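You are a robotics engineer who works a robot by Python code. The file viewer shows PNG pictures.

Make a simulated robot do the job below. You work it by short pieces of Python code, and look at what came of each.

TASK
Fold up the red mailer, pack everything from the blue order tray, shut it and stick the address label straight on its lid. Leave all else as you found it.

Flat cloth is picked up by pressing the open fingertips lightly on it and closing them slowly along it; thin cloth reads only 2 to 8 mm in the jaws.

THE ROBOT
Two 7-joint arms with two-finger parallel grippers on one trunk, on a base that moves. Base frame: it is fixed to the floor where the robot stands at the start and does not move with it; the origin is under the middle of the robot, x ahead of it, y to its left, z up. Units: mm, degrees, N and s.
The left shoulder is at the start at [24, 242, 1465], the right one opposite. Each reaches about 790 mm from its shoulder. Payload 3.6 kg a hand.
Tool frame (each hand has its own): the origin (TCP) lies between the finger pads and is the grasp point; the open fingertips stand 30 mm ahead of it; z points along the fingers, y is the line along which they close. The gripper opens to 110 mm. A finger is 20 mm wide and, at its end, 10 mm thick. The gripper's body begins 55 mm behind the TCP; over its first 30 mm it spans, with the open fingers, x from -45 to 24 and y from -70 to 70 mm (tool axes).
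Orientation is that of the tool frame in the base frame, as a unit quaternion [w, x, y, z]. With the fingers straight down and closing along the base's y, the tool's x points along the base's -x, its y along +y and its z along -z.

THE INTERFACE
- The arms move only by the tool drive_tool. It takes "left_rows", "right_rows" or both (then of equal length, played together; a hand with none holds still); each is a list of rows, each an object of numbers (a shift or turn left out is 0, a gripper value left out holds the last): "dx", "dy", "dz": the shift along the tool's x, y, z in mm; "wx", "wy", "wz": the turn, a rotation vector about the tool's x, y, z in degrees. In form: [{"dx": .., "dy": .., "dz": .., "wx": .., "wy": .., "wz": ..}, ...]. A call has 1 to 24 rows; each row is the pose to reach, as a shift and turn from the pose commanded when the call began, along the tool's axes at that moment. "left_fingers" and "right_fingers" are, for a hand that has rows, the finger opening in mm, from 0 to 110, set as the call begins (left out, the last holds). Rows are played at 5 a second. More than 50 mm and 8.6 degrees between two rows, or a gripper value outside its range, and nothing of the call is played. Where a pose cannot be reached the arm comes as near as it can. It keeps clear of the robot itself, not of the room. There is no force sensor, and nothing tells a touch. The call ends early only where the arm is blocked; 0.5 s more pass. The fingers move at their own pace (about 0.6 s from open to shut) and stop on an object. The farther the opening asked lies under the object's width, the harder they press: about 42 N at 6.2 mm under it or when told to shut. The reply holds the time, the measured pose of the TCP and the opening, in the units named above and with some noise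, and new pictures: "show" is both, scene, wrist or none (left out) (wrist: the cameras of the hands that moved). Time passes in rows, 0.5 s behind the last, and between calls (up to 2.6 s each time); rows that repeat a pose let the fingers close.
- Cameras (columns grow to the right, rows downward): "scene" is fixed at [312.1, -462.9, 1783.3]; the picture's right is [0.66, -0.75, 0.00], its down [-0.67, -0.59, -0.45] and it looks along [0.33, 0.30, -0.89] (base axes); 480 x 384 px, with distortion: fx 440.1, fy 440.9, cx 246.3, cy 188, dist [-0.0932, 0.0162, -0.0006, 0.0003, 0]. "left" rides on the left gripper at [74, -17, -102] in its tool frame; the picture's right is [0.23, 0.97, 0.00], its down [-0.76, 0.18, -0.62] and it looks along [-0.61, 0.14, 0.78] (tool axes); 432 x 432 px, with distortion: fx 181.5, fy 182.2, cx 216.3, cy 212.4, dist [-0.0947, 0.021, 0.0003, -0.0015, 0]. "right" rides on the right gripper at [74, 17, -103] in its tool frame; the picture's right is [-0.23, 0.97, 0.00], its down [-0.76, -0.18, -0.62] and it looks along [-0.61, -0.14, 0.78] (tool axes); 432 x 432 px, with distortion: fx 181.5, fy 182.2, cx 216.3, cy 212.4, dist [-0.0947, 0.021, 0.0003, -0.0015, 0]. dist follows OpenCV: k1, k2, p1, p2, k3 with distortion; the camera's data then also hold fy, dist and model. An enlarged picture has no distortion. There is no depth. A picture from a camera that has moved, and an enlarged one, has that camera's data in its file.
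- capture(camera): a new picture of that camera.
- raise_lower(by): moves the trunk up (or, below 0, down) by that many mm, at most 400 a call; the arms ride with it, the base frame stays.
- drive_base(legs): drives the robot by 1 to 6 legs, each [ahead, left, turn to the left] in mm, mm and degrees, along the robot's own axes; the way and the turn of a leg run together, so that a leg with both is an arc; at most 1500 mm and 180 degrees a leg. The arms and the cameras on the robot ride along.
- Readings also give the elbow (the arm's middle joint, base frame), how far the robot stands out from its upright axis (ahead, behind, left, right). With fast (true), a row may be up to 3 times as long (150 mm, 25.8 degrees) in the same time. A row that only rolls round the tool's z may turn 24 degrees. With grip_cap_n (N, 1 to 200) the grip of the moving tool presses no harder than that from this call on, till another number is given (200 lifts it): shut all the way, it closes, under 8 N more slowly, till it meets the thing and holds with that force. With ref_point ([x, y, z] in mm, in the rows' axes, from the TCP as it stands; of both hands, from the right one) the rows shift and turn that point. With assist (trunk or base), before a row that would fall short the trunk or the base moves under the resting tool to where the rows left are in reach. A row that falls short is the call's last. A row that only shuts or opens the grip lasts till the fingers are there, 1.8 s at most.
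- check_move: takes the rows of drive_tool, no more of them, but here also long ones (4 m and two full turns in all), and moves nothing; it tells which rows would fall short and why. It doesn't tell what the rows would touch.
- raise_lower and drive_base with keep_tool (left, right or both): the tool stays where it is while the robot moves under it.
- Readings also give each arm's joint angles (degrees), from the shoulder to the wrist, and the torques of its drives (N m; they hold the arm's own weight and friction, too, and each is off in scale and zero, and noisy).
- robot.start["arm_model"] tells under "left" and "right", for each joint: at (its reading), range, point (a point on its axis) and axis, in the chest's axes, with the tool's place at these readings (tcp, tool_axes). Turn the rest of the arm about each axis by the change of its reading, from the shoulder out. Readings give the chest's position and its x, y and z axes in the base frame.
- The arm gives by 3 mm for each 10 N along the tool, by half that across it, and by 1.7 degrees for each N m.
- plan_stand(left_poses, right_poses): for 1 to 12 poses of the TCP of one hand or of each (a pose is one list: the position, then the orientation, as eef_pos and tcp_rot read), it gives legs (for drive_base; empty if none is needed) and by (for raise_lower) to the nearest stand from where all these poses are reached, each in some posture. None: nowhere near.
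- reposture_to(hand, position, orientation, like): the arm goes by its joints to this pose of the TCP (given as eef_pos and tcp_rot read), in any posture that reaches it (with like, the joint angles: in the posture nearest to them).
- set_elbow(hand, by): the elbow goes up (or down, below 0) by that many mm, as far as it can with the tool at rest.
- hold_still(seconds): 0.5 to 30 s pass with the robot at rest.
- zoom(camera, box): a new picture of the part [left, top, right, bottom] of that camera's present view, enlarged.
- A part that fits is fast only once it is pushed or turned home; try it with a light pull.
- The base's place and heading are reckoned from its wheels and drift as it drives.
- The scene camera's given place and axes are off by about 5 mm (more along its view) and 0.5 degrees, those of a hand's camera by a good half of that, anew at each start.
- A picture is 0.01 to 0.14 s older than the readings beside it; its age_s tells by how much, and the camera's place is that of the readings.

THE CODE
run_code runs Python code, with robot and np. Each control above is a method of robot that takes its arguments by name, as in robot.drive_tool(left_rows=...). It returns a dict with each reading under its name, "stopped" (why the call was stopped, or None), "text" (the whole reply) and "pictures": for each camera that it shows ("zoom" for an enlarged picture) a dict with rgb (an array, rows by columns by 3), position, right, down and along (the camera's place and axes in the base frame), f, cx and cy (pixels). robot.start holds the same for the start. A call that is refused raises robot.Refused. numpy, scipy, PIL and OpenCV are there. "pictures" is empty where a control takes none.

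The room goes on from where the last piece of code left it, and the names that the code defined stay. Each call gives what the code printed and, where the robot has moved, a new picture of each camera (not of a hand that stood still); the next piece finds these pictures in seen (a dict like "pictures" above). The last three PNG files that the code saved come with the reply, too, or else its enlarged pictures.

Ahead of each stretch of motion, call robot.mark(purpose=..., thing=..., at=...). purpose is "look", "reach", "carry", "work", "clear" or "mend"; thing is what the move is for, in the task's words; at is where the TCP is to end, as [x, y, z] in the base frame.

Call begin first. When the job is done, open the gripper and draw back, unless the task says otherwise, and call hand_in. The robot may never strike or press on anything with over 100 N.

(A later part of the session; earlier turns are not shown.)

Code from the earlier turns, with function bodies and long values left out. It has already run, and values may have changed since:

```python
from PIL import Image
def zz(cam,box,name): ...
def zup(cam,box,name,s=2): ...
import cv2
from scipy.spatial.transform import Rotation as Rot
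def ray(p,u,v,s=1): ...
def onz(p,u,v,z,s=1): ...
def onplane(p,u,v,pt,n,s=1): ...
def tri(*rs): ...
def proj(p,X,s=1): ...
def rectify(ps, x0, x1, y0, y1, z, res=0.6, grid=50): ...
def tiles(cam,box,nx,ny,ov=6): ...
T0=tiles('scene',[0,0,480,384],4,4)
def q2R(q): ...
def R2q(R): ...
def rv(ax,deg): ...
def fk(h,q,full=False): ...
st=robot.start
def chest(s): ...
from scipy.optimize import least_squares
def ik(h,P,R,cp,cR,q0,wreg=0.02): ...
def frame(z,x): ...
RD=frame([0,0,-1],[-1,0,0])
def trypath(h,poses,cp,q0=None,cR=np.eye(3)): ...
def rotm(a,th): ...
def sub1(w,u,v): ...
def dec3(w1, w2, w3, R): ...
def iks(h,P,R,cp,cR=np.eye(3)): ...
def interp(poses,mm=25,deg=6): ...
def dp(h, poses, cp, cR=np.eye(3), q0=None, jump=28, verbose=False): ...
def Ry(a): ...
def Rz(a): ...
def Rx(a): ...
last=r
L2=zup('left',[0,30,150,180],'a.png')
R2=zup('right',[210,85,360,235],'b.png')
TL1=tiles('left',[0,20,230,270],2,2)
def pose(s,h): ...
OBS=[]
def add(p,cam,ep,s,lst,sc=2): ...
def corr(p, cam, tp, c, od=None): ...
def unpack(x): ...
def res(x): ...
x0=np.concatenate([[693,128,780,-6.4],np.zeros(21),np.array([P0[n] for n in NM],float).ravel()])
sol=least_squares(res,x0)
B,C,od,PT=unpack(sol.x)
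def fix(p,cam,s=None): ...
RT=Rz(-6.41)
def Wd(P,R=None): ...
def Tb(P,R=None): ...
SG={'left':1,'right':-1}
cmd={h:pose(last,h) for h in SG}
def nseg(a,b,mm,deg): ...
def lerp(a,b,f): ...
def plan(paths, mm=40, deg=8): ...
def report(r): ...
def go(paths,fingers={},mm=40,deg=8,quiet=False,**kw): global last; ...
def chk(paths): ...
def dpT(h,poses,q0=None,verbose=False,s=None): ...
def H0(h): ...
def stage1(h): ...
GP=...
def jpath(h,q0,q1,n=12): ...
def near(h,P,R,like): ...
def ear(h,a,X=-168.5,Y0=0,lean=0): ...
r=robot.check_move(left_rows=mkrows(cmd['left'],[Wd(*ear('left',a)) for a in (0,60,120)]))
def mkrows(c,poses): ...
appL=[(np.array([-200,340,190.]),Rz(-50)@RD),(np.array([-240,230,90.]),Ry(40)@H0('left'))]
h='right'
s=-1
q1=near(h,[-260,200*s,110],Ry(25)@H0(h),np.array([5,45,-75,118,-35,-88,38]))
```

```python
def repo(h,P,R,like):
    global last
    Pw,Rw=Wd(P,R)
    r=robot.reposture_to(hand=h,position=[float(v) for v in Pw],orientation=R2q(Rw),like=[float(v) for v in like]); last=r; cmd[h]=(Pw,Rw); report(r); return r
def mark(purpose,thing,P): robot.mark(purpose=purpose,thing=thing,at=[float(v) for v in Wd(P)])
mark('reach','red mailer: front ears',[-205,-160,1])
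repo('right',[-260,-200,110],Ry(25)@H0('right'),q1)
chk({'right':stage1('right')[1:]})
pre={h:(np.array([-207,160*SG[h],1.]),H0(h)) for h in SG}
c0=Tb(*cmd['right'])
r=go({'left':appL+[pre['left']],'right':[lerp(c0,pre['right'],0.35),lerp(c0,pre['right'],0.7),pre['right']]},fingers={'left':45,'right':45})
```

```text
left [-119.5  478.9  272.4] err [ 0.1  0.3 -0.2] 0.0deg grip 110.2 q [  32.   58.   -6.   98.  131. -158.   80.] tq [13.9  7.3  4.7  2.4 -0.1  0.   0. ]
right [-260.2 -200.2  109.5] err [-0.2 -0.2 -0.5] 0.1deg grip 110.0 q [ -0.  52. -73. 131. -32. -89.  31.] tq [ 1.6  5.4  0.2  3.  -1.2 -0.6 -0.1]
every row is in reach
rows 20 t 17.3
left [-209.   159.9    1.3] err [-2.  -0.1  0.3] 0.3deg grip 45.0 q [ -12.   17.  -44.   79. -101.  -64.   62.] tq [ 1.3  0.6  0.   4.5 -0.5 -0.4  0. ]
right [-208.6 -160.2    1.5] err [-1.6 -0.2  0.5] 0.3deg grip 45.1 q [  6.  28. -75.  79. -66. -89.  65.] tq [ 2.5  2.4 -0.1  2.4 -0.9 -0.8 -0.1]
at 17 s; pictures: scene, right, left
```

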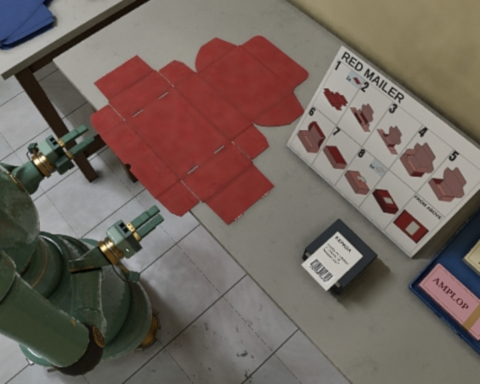

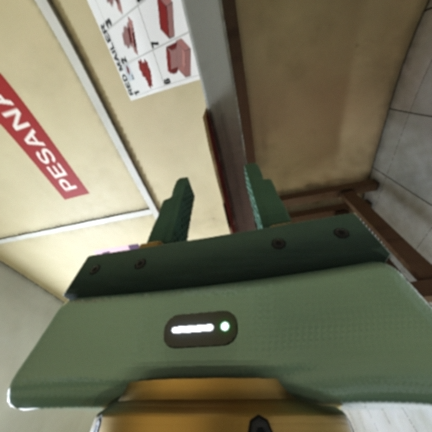

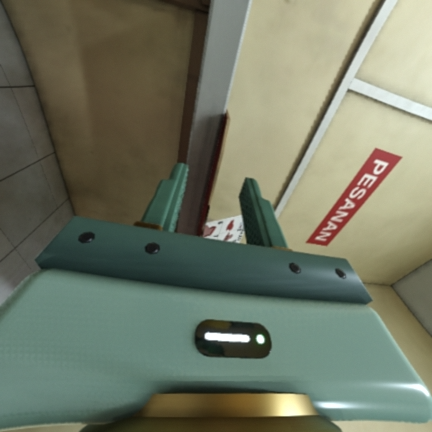

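```python
def Z(cam,box,name=None,s=2,lines=None,pts=None):
    r=robot.zoom(camera=cam,box=box); p=r['pictures']['zoom']
    Rt=None
    if cam!='scene':
        # tool orientation from camera axes
        p0=st['pictures'][cam]; R0=q2R(st[cam+'_tcp_rot']); A0=R0.T@np.stack([p0['right'],p0['down'],p0['along']],1)
        Rt=np.stack([p['right'],p['down'],p['along']],1)@A0.T
    q=corr(p,cam,None if cam=='scene' else (None,Rt),C[cam],od if cam=='scene' else None)
    # express in table frame
    q['position']=Tb(q['position'])
    for k in ('right','down','along'): q[k]=RT.T@q[k]
    q['cam']=cam;q['raw']=p;q['Rt']=Rt
    if name: show(q,name,s,lines,pts)
    return q
def show(q,name,s=2,lines=None,pts=None):
    im=Image.fromarray(q['rgb']); im=np.array(im.resize((im.width*s,im.height*s),Image.LANCZOS))
    for L in (lines or []):
        L=np.array(L,float); L=np.concatenate([np.linspace(a,b,12) for a,b in zip(L[:-1],L[1:])])
        ok=((L-q['position'])@q['along'])>15; uv=proj(q,L,s)
        for i in range(len(L)-1):
            if ok[i] and ok[i+1] and np.abs(uv[i:i+2]).max()<5000: cv2.line(im,tuple((uv[i]*16).astype(int)),tuple((uv[i+1]*16).astype(int)),(0,255,255),1,cv2.LINE_AA,4)
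    for P in (pts if pts is not None else []):
        u=proj(q,P,s)[0]; cv2.drawMarker(im,(int(round(u[0])),int(round(u[1]))),(255,255,0),cv2.MARKER_CROSS,9,1)
    Image.fromarray(im).save(name)
pts=lambda s:[[-149,204.6*s,0.8],[-161.2,180*s,0.8],[-166.9,126.2*s,0.8],[-124,205*s,0],[-124,300*s,0]]
a=Z('left',[150,80,290,220],'a.png',pts=pts(1)); b=Z('right',[150,80,290,220],'b.png',pts=pts(-1))
c=Z('scene',[70,180,200,284],'c.png',pts=[[-177,-160+dy,1+dz] for dy in(-10,10) for dz in (-22.5,22.5)])
print(a['position'],b['position'])
```

```text
[-310.9  233.7  -14.5] [-310.  -232.   -14.3]
at 17 s; pictures: a.png, b.png, c.png
```

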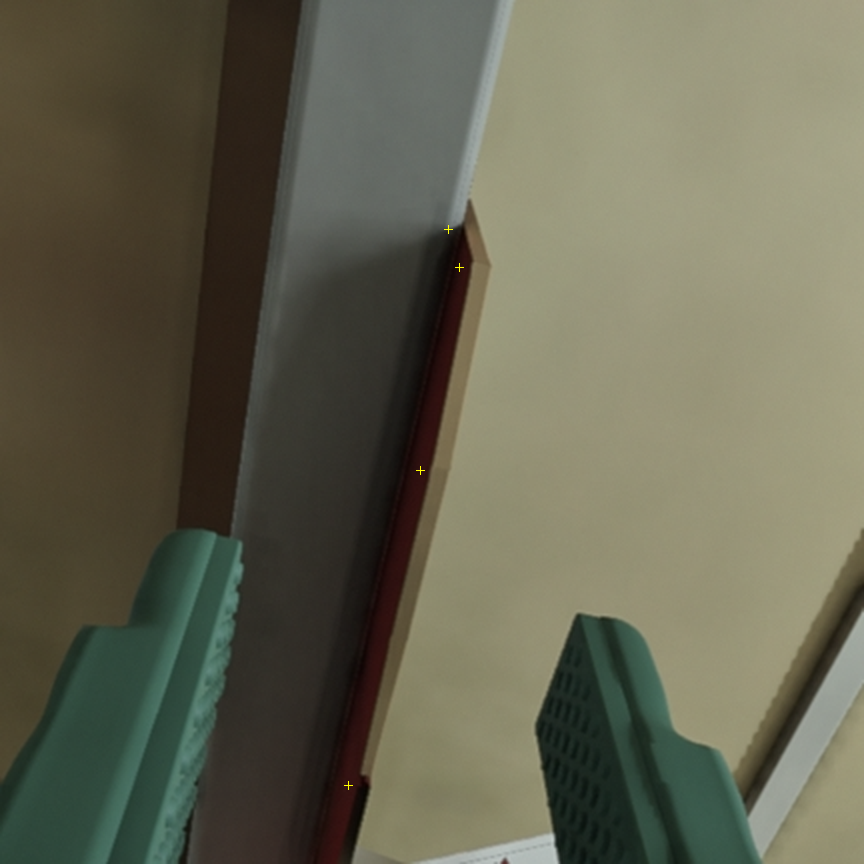

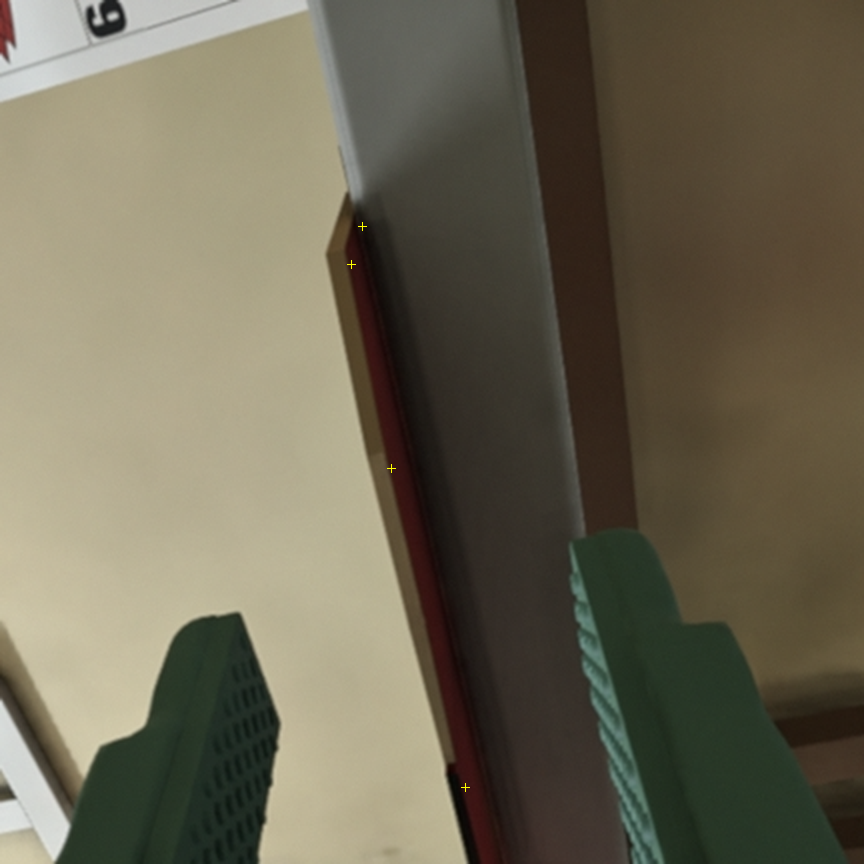

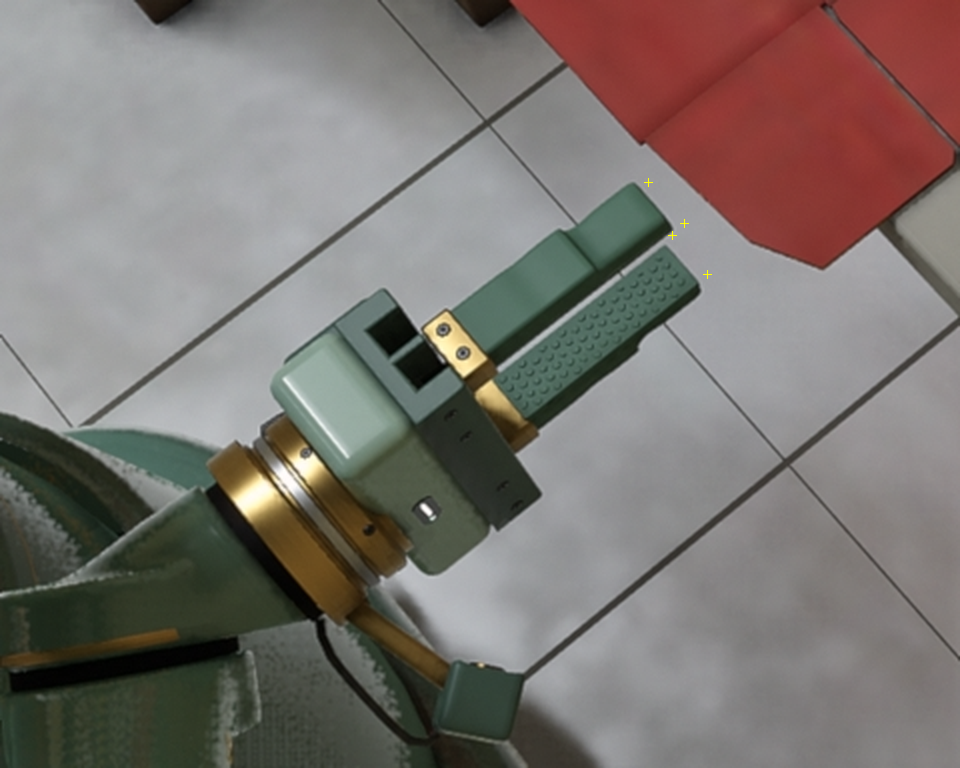

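```python
EX=[]  # extra observations
def tool_of(q):
    p0=st['pictures'][q['cam']]; P0_,R0_=pose(st,q['cam']); cpos=R0_.T@(p0['position']-P0_)
    return (np.array(q['raw']['position'])-q['Rt']@cpos,q['Rt'])
print(Tb(tool_of(a)[0]),Tb(tool_of(b)[0]))
for q,sy,lst in ((a,1,[('e2',0,491,265),('e2',1,473,262),('e1',0,449,469),('e1',1,433,466),('wallF',0,369,779)]),(b,-1,[('e2',0,327,256),('e2',1,346,251),('e1',0,369,456),('e1',1,384,453),('wallF',0,448,765)])):
    for nm,bot,u,v in lst: EX.append(('b',q['raw'],q['cam'],tool_of(q),(nm,sy,bot),u,v,1.5))
for q,lst in ((a,[((10,22.5,30),581,615),((-10,22.5,30),536,727),((10,-22.5,30),242,541)]),(b,[((10,-22.5,30),240,613),((-10,-22.5,30),280,723),((10,22.5,30),571,543)])):
    for pt,u,v in lst: EX.append(('t',q['raw'],q['cam'],tool_of(q),pt,u,v,4))
tb=tool_of(b)
for pt,u,v in (((-10,22.5,30),665,246),((10,22.5,30),700,283),((10,-22.5,30),673,231)): EX.append(('s',c['raw'],'scene',tb,pt,u,v,2))
def res2(x):
    th=x[-1]; out=list(res(x[:-1])); B,C,od,PT=unpack(x[:-1])
    for kind,p,cam,tp,pt,u,v,sd in EX:
        q=corr(p,cam,None if cam=='scene' else tp,C[cam],od if cam=='scene' else None)
        if kind=='b': X=Rz(B[3])@[PT[pt[0]][0],PT[pt[0]][1]*pt[1],-th*pt[2]]+B[:3]
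        else: X=tp[0]+tp[1]@np.array(pt,float)
        out+=list((proj(q,X,2)[0]-[u,v])/sd)
    return np.array(out)
sol2=least_squares(res2,np.append(sol.x,2.8)); B,C,od,PT=unpack(sol2.x[:-1])
np.set_printoptions(precision=2)
cov=np.linalg.inv(sol2.jac.T@sol2.jac); print('B',B,np.sqrt(np.diag(cov))[:4],'th',sol2.x[-1]); print(C,od); print(PT); print('rms',np.sqrt(np.mean(sol2.fun**2))); print(sol2.fun[-38:])
np.set_printoptions(precision=1)
```

```text
[-208.4  160.2    0.4] [-205.9 -160.2    4. ]
B [688.34 124.71 782.6   -6.41] [0.42 0.34 0.21 0.06] th 2.3839903089493744
{'scene': array([ 6.86,  1.61, -6.57, -0.02,  0.43,  0.08]), 'left': array([-1.34,  1.03,  1.56,  0.07, -0.26, -0.13]), 'right': array([ 0.37, -2.32, -0.77, -0.1 , -0.29,  0.15])} [ 1.33  4.72 -0.28]
{'notch': array([-166.84,   10.81]), 'slotF': array([-44.78, 121.63]), 'slotB': array([ 44.74, 121.66]), 'tipF': array([-78.44, 298.64]), 'tipB': array([ 78.36, 298.65]), 'wallF': array([-166.62,  125.93]), 'e1': array([-161.16,  179.43]), 'e2': array([-149.02,  204.16]), 'outF': array([-85.35, 211.99]), 'outB': array([ 85.33, 211.97]), 'slitF': array([-85.78, 125.59]), 'slitB': array([ 85.91, 125.67]), 'lidc': array([168.36, 119.8 ])}
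rms 1.1478081797801825
[-0.09  1.24  0.98  0.37 -0.04 -0.58  0.03 -1.05  1.68 -0.53  0.92 -0.94 -0.82 -0.52  0.97  0.3   1.56 -0.2  -0.34  1.6  -2.83 -0.85 -2.36  0.57  0.6   0.04
 -2.09 -1.46 -1.25 -0.15 -5.76 -1.31  0.21 -3.29  0.25 -2.17  2.02 -1.65]
at 17 s; pictures: none, as the robot has not moved
```

```python
np.set_printoptions(precision=2)
for i in range(4):
    r=robot.capture(camera='left'); p=r['pictures']['left']
    if i==0: print(r.keys())
    print(Tb(p['position']),RT.T@p['along']*100, Tb(r['left_eef_pos']) if 'left_eef_pos' in r else None, r.get('time'))
for i in range(3):
    r=robot.zoom(camera='right',box=[150,80,290,220]); p=r['pictures']['zoom']; print(Tb(p['position']),RT.T@p['along']*100)
print(Tb(a['raw']['position']),Tb(b['raw']['position']))
for s_ in (st,last):
    for h in SG:
        if h in s_['pictures']:
            P,R=pose(s_,h); print(R.T@(s_['pictures'][h]['position']-P))
print({h:Tb(seen[h]['position']) for h in SG})
np.set_printoptions(precision=1)
```

```text
dict_keys(['stopped', 'text', 'taken', 'pictures'])
[-310.87  233.15  -15.4 ] [ 78.32 -60.55  14.14] None None
[-310.87  233.15  -15.4 ] [ 78.32 -60.55  14.14] None None
[-310.87  233.15  -15.4 ] [ 78.32 -60.55  14.14] None None
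[-310.87  233.15  -15.4 ] [ 78.32 -60.55  14.14] None None
[-309.37 -232.59  -15.9 ] [78.01 60.88 14.39]
[-309.37 -232.59  -15.9 ] [78.01 60.88 14.39]
[-309.37 -232.59  -15.9 ] [78.01 60.88 14.39]
[-310.87  233.15  -15.4 ] [-309.37 -232.59  -15.9 ]
[  73.14  -15.55 -102.39]
[  72.2   19.6 -103.6]
{'left': array([-310.87,  233.15,  -15.4 ]), 'right': array([-309.37, -232.59,  -15.9 ])}
at 17 s; pictures: 081_zoom.png, 082_zoom.png, 083_zoom.png
```

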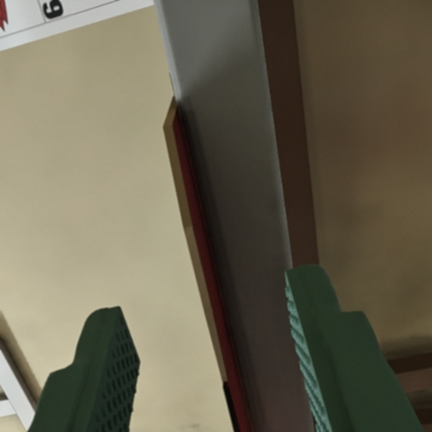

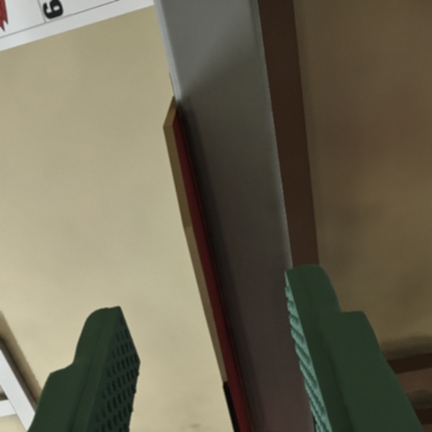

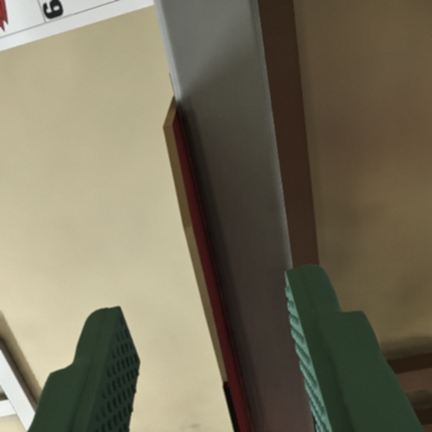

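```python
MN={}
for h,pos in (('left',[74,-17,-102]),('right',[74,17,-103])):
    p0=st['pictures'][h]; R0=q2R(st[h+'_tcp_rot']); A0=R0.T@np.stack([p0['right'],p0['down'],p0['along']],1); U,_,Vt=np.linalg.svd(A0)
    MN[h]=(np.array(pos,float),U@Vt); print(np.round(U@Vt,3).T.tolist())
def camfrom(p,h,tp,c,e=np.zeros(6),od=None):
    q=dict(p); P=tp[0]+e[:3]; R=Rot.from_rotvec(np.radians(e[3:])).as_matrix()@tp[1]
    if od is not None:
        Ro=Rz(od[2]); ctr=np.array([150,190,0.]); P=Ro@(P-ctr)+ctr+[od[0],od[1],0]; R=Ro@R
    A=R@Rot.from_rotvec(np.radians(c[3:])).as_matrix()@MN[h][1]
    q['position']=P+R@(MN[h][0]+c[:3]); q['right'],q['down'],q['along']=A.T
    return q,(P,R)
TP2={h:cmd[h] for h in SG}
def res3(x):
    B,C,od,PT=unpack(x[:len(x0)]); th=x[len(x0)]; EE=x[len(x0)+1:].reshape(3,2,6); out=[]; hi={'left':0,'right':1}
    for p,cam,ep,tp,nm,sy,u,v,sc in OBS:
        q=corr(p,cam,None,C[cam],od) if cam=='scene' else camfrom(p,cam,tp,C[cam],EE[ep,hi[cam]],od if ep==0 else None)[0]
        out+=list((proj(q,Rz(B[3])@[PT[nm][0],PT[nm][1]*sy,0]+B[:3],sc)[0]-[u,v])/1.5)
    for kind,p,cam,tp,pt,u,v,sd in EX:
        hh='right' if cam=='scene' else cam
        q,tp=camfrom(p,hh,TP2[hh],C[hh],EE[2,hi[hh]])
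        if cam=='scene': q=corr(p,cam,None,C[cam],od)
        X=Rz(B[3])@[PT[pt[0]][0],PT[pt[0]][1]*pt[1],-th*pt[2]]+B[:3] if kind=='b' else tp[0]+tp[1]@np.array(pt,float)
        out+=list((proj(q,X,2)[0]-[u,v])/sd)
    out+=list(C['scene']/[4,4,6,.4,.4,.4])+list(C['left']/[2,2,2,.3,.3,.3])+list(C['right']/[2,2,2,.3,.3,.3])+list(od/[5,5,0.6])+list((EE/[.7,.7,.7,.15,.15,.15]).ravel())
    for a_,b_ in (('slotF','slotB'),('tipF','tipB'),('outF','outB'),('slitF','slitB')): out+=[(PT[a_][0]+PT[b_][0])*5,(PT[a_][1]-PT[b_][1])*5]
    return np.array(out)
sol3=least_squares(res3,np.concatenate([sol2.x,np.zeros(36)])); B,C,od,PT=unpack(sol3.x[:len(x0)])
np.set_printoptions(precision=2)
cov=np.linalg.inv(sol3.jac.T@sol3.jac); print('B',B,np.sqrt(np.diag(cov))[:4],'th',sol3.x[len(x0)]); print(C,od); print(PT); print('rms',np.sqrt(np.mean(sol3.fun**2))); n=2*len(OBS); print(sol3.fun[n:n+38]); print(sol3.x[-36:].reshape(6,6))
np.set_printoptions(precision=1)
```

```text
[[0.225, 0.974, 0.001], [-0.762, 0.177, -0.623], [-0.607, 0.14, 0.782]]
[[-0.227, 0.974, 0.0], [-0.761, -0.177, -0.624], [-0.608, -0.142, 0.781]]
B [688.36 125.3  781.74  -6.18] [0.68 0.61 0.5  0.11] th 2.367119322285613
{'scene': array([ 1.34,  1.63, -5.89, -0.04,  0.42, -0.2 ]), 'left': array([-2.31,  0.81,  0.24, -0.2 , -0.11, -0.13]), 'right': array([-1.51, -1.55, -0.23, -0.02, -0.12, -0.06])} [2.86 2.14 0.18]
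{'notch': array([-166.24,   10.8 ]), 'slotF': array([-44.68, 121.15]), 'slotB': array([ 44.66, 121.15]), 'tipF': array([-77.94, 298.86]), 'tipB': array([ 77.88, 298.89]), 'wallF': array([-166.35,  126.18]), 'e1': array([-160.96,  179.8 ]), 'e2': array([-148.79,  204.53]), 'outF': array([-84.99, 212.16]), 'outB': array([ 84.99, 212.16]), 'slitF': array([-85.55, 125.62]), 'slitB': array([ 85.64, 125.63]), 'lidc': array([169.03, 119.01])}
rms 0.6870837427565387
[-0.47  0.56  0.6  -0.31 -0.54 -0.2  -0.45 -0.66  0.91  0.67  0.92 -0.37 -0.96  0.12  0.37 -0.08  0.83 -0.53 -1.55  1.42 -1.43 -0.86 -0.98  0.41  2.65  0.31
  0.77 -0.71  1.34  0.81 -2.09 -0.36 -1.01 -1.08 -1.12  0.09  0.8   0.73]
[[ 0.16 -0.43  0.37 -0.05 -0.04 -0.06]
 [-0.15  0.42 -0.06  0.02  0.02  0.18]
 [ 0.11  0.3   0.09  0.1   0.06  0.04]
 [ 0.13 -0.07 -0.26  0.01  0.02 -0.06]
 [-0.06  0.14 -0.23 -0.07  0.02 -0.02]
 [-0.24 -0.42  0.18  0.09 -0.02  0.04]]
at 17 s; pictures: none, as the robot has not moved
```

```python
OT=np.array([688.4,125.3,779.3]); RT=Rz(-6.2)
def toT(q):
    q['position']=Tb(q['position'])
    for k in ('right','down','along'): q[k]=RT.T@q[k]
    return q
def cal(p,cam,tp=None):
    if cam=='scene': q=corr(p,cam,None,C[cam],od)
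    else: q=camfrom(p,cam,tp or cmd[cam],C[cam])[0]
    q=toT(q); q['cam']=cam; q['raw']=p; return q
def Z(cam,box,name=None,s=2,lines=None,pts=None,meas=False):
    p=robot.zoom(camera=cam,box=[int(v) for v in box])['pictures']['zoom']
    q=cal(p,cam,pose(last,cam) if meas and cam!='scene' else None)
    if name: show(q,name,s,lines,pts)
    return q
s1=[o for o in OBS if o[0] is L2][0][3]; s2=[o for o in OBS if o[0] is R2][0][3]
ql=cal(L2,'left',s1); qr=cal(R2,'right',s2)
for q,top,bot in ((ql,[(385,336),(620,392),(860,452)],[(382,320),(620,378),(860,441)]),(qr,[(5,441),(320,370)],[(5,411),(320,342)])):
    print([onz(q,u,v,-1,2) for u,v in top],[onz(q,u,v,-28,2) for u,v in bot])
qa=cal(a['raw'],'left'); qb=cal(b['raw'],'right')
for X in (-122,-126): print(X,onplane(qa,512,5,[X,0,0],[1,0,0],2),onplane(qa,303,5,[X,0,0],[1,0,0],2),onplane(qb,309,5,[X,0,0],[1,0,0],2),onplane(qb,516,5,[X,0,0],[1,0,0],2))
print({h:Tb(*cmd[h])[0] for h in SG})
```

```text
[array([-120.8,  203.6,   -1. ]), array([-122.4,  276.7,   -1. ]), array([-123.2,  356.3,   -1. ])] [array([-120.3,  185.3,  -28. ]), array([-121.8,  263.9,  -28. ]), array([-121.8,  348.6,  -28. ])]
[array([-119.9, -311.5,   -1. ]), array([-120.1, -206. ,   -1. ])] [array([-120.5, -311.9,  -28. ]), array([-119.7, -199.7,  -28. ])]
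-122 [-122.   232.6   -0.4] [-122.   225.8  -29.3] [-122.  -231.8   -0.9] [-122.  -225.   -30.1]
-126 [-126.   232.6   -0.7] [-126.   226.   -29.1] [-126.  -231.8   -1.2] [-126.  -225.1  -29.8]
{'left': array([-209.6,  160.9,    0.1]), 'right': array([-210.8, -159.1,    0.1])}
at 17 s; pictures: none, as the robot has not moved
```

```python
T0c=[cal(p,'scene') for p in T0]
im=rectify(T0c,-180,430,-320,320,2.4,0.5,50); Image.fromarray(im).save('a.png')
im=rectify([cal(p,'left',s1) for p in TL1],-180,120,40,320,2.4,0.28,20); Image.fromarray(im).save('b.png')
im=rectify(T0c,150,430,-210,210,2.4,0.35,20); Image.fromarray(im).save('c.png')
```

```text
at 17 s; pictures: a.png, b.png, c.png
```

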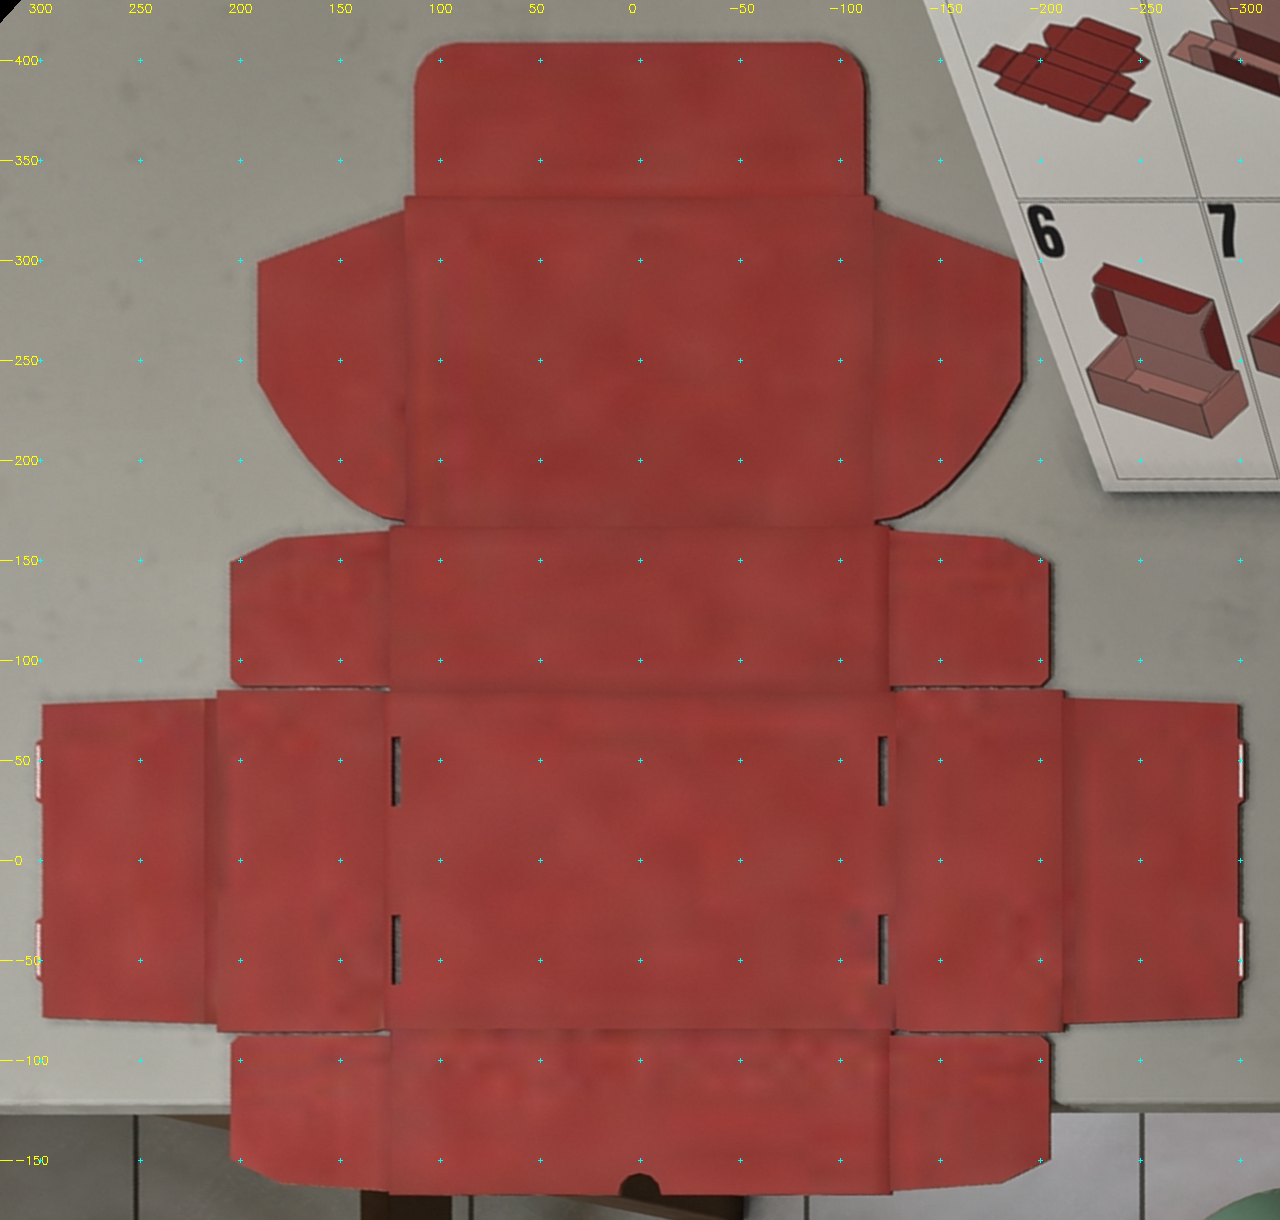

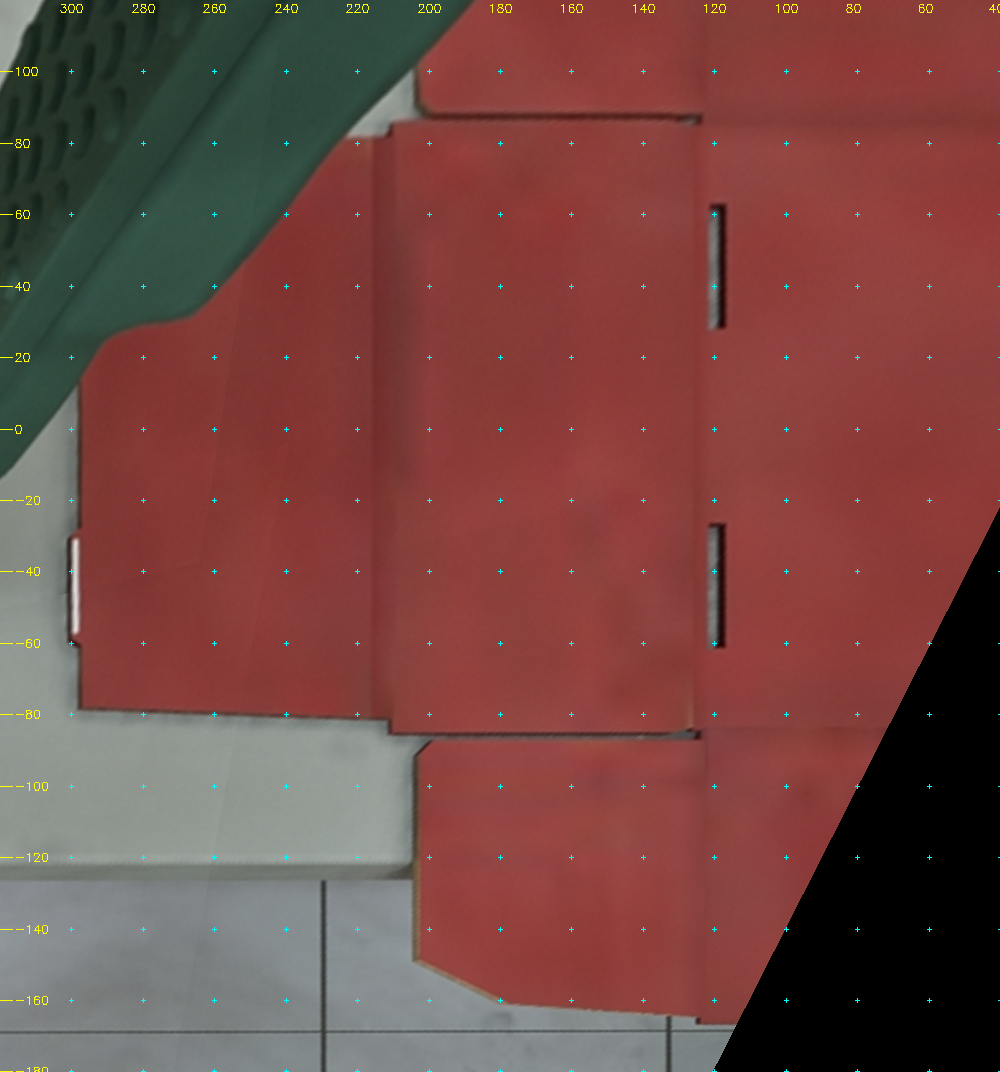

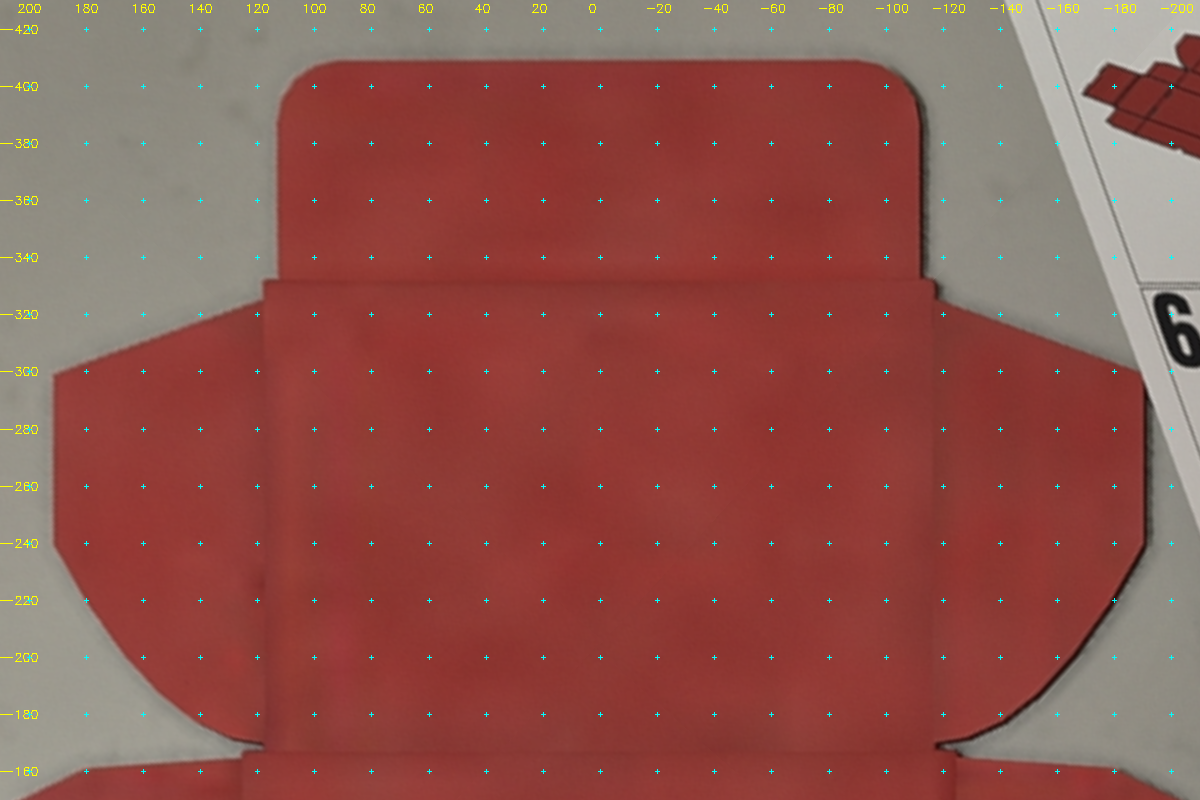

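```python
GY=158.; GX=-158.; HZ=1.2
def wallF(h,a,cx,lift=0.5):
    s=SG[h]; return (np.array([cx,0,HZ+lift])+Ry(a)@[GX+84.3,GY*s,0],Ry(a)@H0(h))
def earF(h,a,cx,lift=0.5):
    s=SG[h]; return (np.array([cx,124.3*s,HZ+lift-(GX+84.3)])+Rz(-s*a)@[0,(GY-124.3)*s,0],Rz(-s*a)@Ry(90)@H0(h))
CX=-168.
def cxa(a): return -84.3+(CX+84.3)*min(1,a/100.)
for h in SG:
    seq=[wallF(h,a,cxa(a)) for a in (0,25,50,75,100,120,135)]+[wallF(h,a,CX) for a in (115,90)]+[earF(h,a,CX) for a in (30,60,90,120,135)]
    chk({h:seq})
mark('reach','red mailer: front ears',[GX,GY,HZ])
r=go({h:[wallF(h,0,-84.3,0)] for h in SG},mm=20)
r=go({h:[wallF(h,0,-84.3,0)] for h in SG},fingers={'left':0,'right':0},grip_cap_n=25)
a=Z('left',[150,80,290,220],'a.png'); b=Z('right',[150,80,290,220],'b.png')
```

```text
every row is in reach
every row is in reach
rows 3 t 18.4
left [-159.2  160.8    1.6] err [-1.2  2.8  0.4] 0.2deg grip 45.0 q [ -5.  16. -43.  76. -99. -60.  59.] tq [ 4.   0.4  0.3  4.7 -0.5 -0.4 -0. ]
right [-158.3 -157.1    1.3] err [-0.3  0.9  0.1] 0.3deg grip 45.1 q [ 12.  26. -75.  76. -63. -85.  64.] tq [ 4.3  1.9  0.3  2.2 -0.9 -0.8 -0.1]
rows 1 t 20.1
left [-158.5  159.3    0.9] err [-0.5  1.3 -0.3] 0.1deg grip 2.3 q [  -5.   16.  -43.   75. -100.  -60.   59.] tq [ 3.2 -0.  -0.3  3.3 -0.4 -0.2  0. ]
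right [-157.3 -158.     2.9] err [ 0.7 -0.   1.7] 0.3deg grip 2.2 q [ 12.  26. -75.  76. -63. -85.  64.] tq [ 3.6  2.2  0.   1.7 -0.4 -0.3 -0. ]
at 20 s; pictures: scene, right, left, a.png, b.png
```

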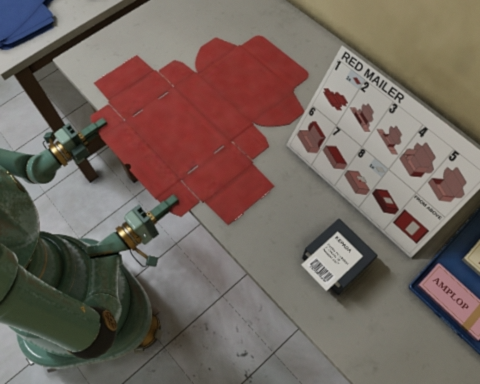

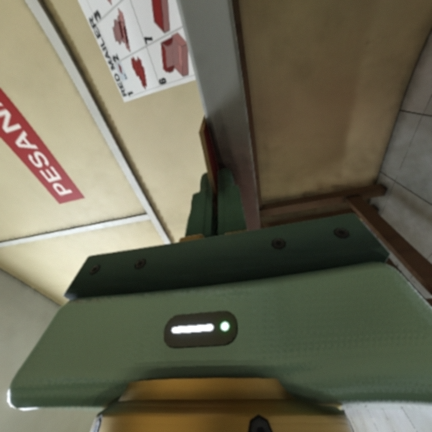

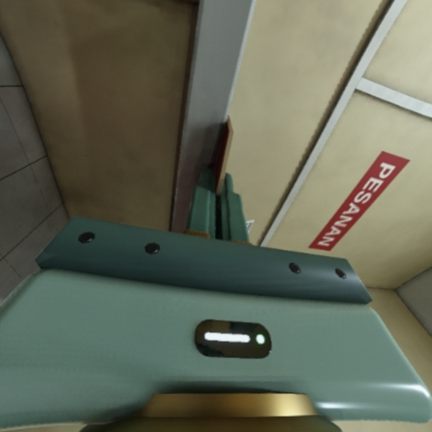

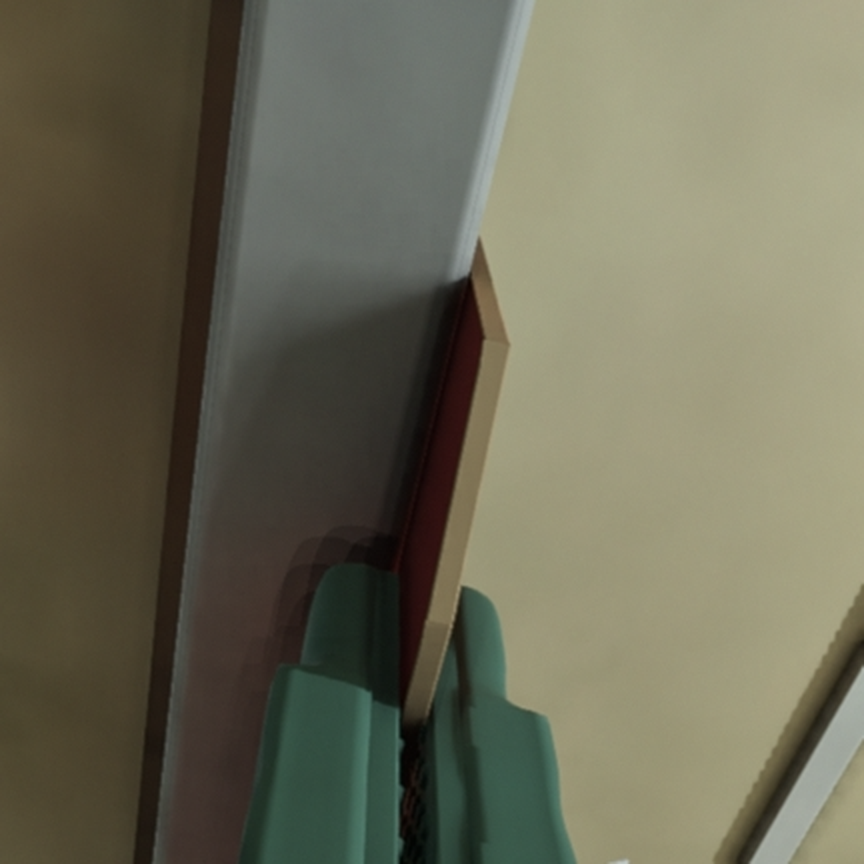

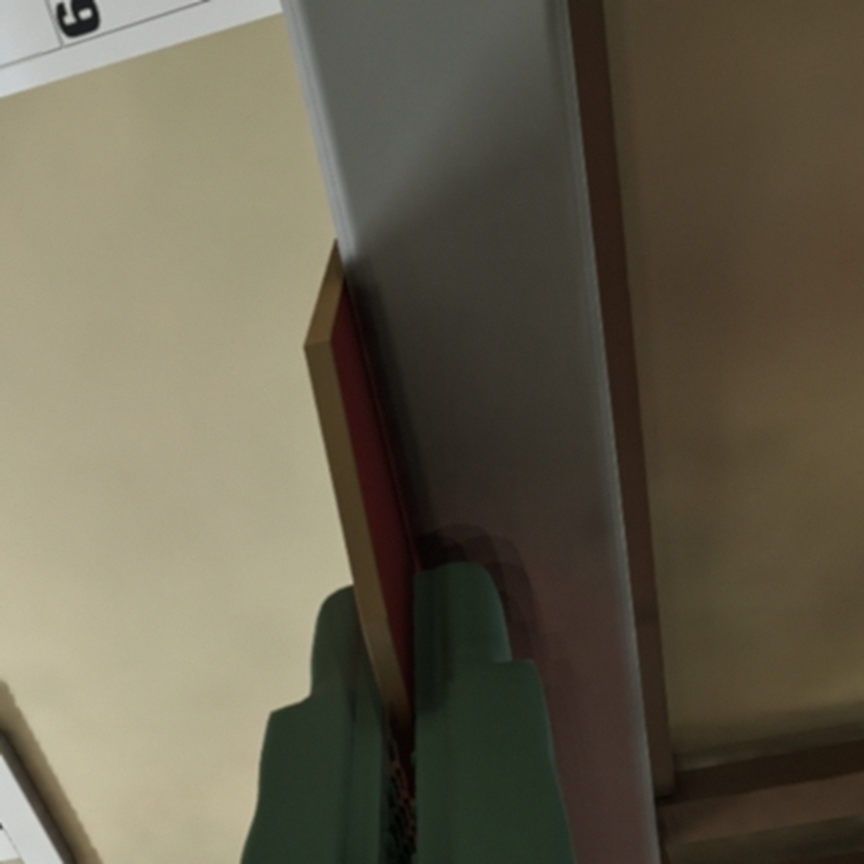

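```python
mark('work','red mailer: front wall',wallF('left',135,CX)[0])
angs=[4,10]+list(np.linspace(17,129,17))+[133,135]
r=go({h:[wallF(h,a_,cxa(a_),0.8) for a_ in angs] for h in SG},mm=30,deg=8.4)
c=Z('scene',[40,30,300,238],'c.png')
```

```text
rows 21 t 25.7
left [-116.9  158.1   54.9] err [-1.   0.1  0.8] 0.9deg grip 2.3 q [  60.    6.  -74.   32.  134. -138.  -12.] tq [19.9  0.2  1.5  1.8 -0.5 -0.1  0. ]
right [-114.5 -157.2   52.7] err [ 1.4  0.8 -1.4] 0.7deg grip 2.1 q [  57.    6.  -61.   32.  127. -146.   -8.] tq [14.1  0.5  0.7  1.1 -0.4 -0.3 -0.1]
at 26 s; pictures: scene, right, left, c.png
```

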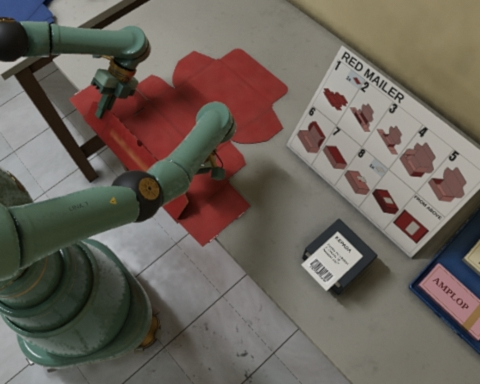

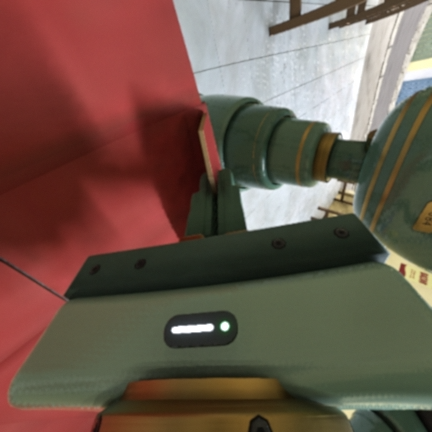

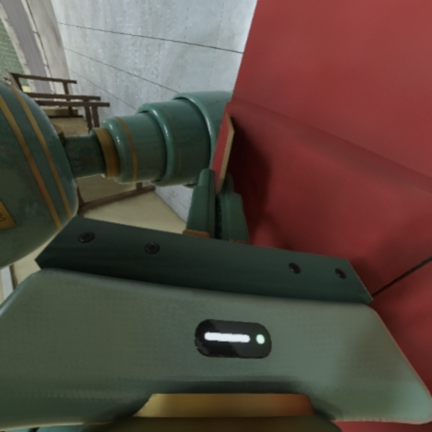

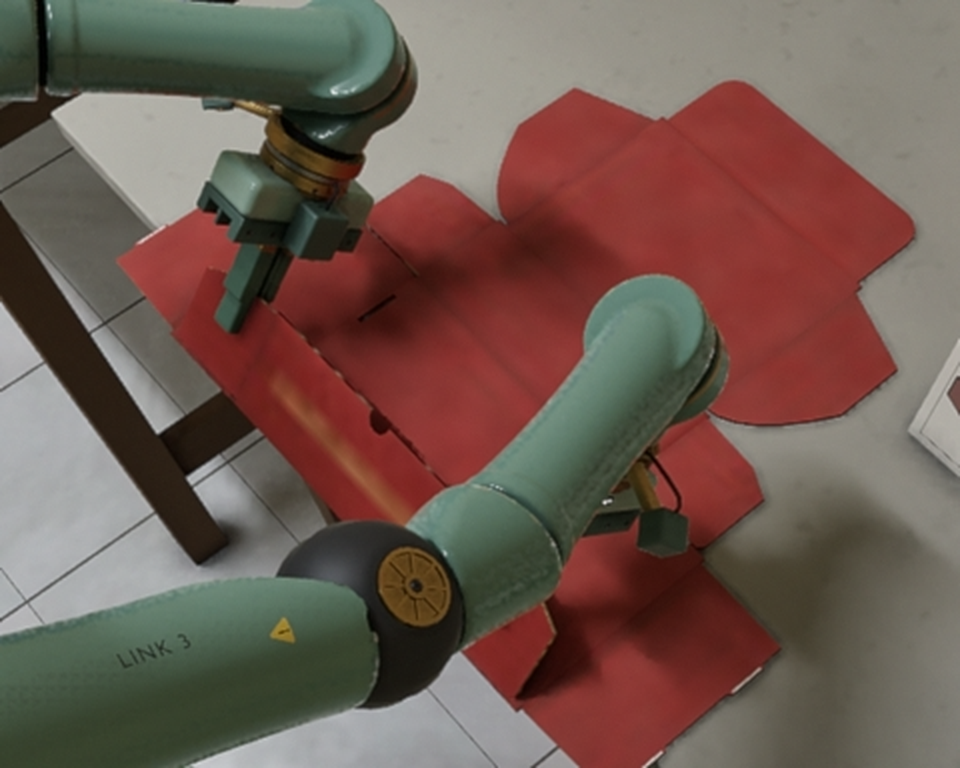

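```python
def earF(h,e,cx=CX,a=88,lift=0.8,out=0):
    s=SG[h]; Rf=Rx(s*e)  # ear fold in the flat frame
    Pf=np.array([GX+84.3,124.3*s,0])+Rf@[0,(GY-124.3)*s,-out]
    return (np.array([cx,0,HZ+lift])+Ry(a)@Pf,Ry(a)@Rf@H0(h))
print(earF('left',90),earF('right',90))
mark('work','red mailer: front ears',earF('left',120)[0])
r=go({h:[wallF(h,a_,CX,0.8) for a_ in (131,123,115,107,99,92)]+[earF(h,e) for e in [3]+list(np.linspace(10,114,14))+[120]] for h in SG},mm=30,deg=8.4)
c=Z('scene',[40,30,300,238],'c.png')
```

```text
(array([-136.9,  124.3,   76.8]), array([[ 1.,  0.,  0.],
       [ 0., -1.,  0.],
       [ 0.,  0., -1.]])) (array([-136.9, -124.3,   76.8]), array([[ 1., -0.,  0.],
       [-0., -1.,  0.],
       [ 0., -0., -1.]]))
rows 22 t 30.5
left [-140.9  109.2   77.7] err [0.5 1.8 1. ] 0.2deg grip 2.4 q [  54.   29.  -79.  101.   84. -104. -107.] tq [14.1  1.   3.4  2.4 -0.1 -0.1 -0. ]
right [-141.1 -108.2   75.4] err [ 0.3 -0.7 -1.3] 0.4deg grip 2.1 q [  44.   27.  -67.  102.   82. -114. -109.] tq [11.5  0.8  2.8  2.2 -0.1  0.  -0.1]
at 30 s; pictures: scene, right, left, c.png
```

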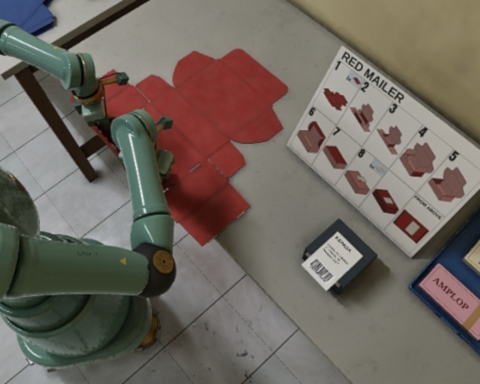

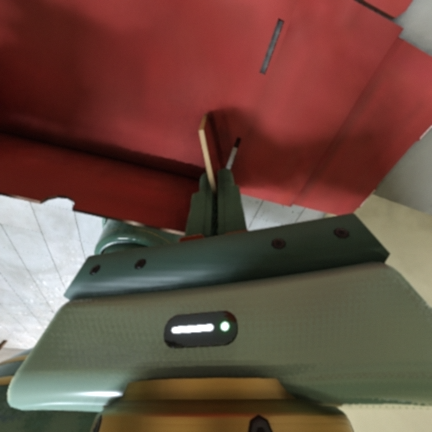

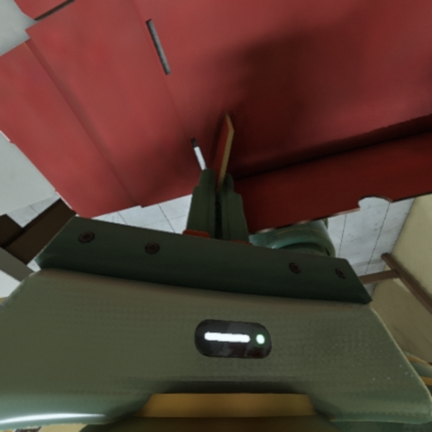

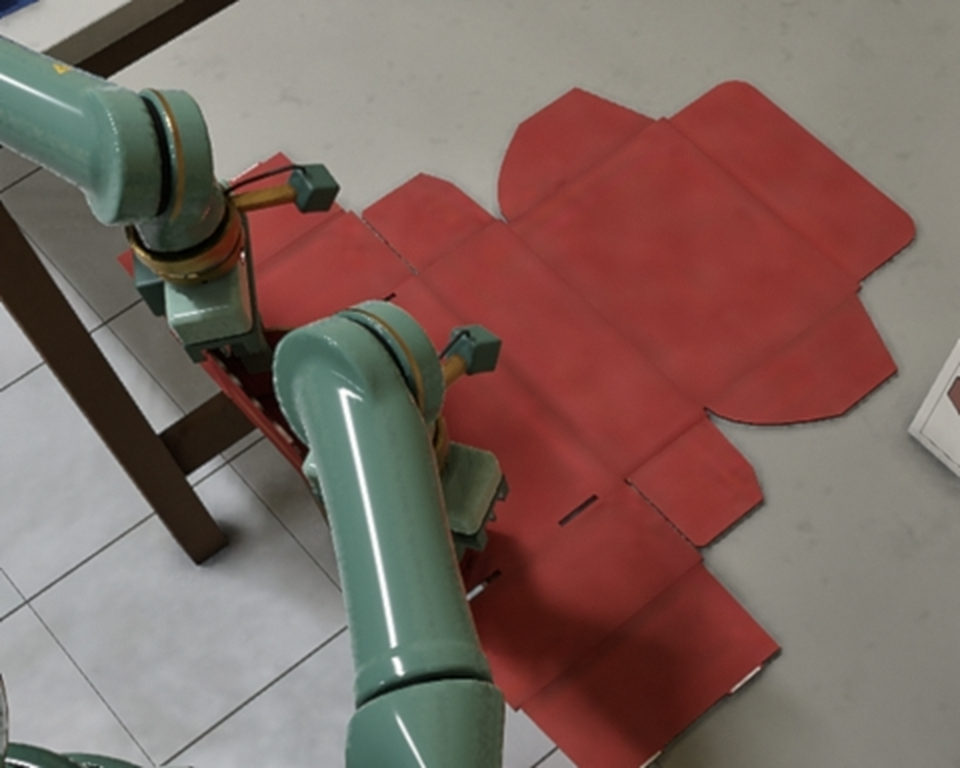

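```python
mark('clear','red mailer: front ears',earF('left',96)[0])
r=go({h:[earF(h,e) for e in (112,104,96)] for h in SG},fingers={'left':32,'right':32},mm=30,deg=8.4)
```

```text
rows 3 t 31.7
left [-137.1  122.8   77.3] err [0.  2.  0.5] 0.2deg grip 32.3 q [  53.   30.  -78.  101.   84. -105.  -85.] tq [17.4  0.1  4.8  3.  -0.2 -0.  -0. ]
right [-136.4 -120.8   75.8] err [ 0.6 -0.1 -1. ] 0.3deg grip 32.6 q [  44.   29.  -65.  102.   82. -114.  -87.] tq [11.   0.6  2.4  1.8  0.  -0.1 -0.1]
at 32 s; pictures: scene, right, left
```

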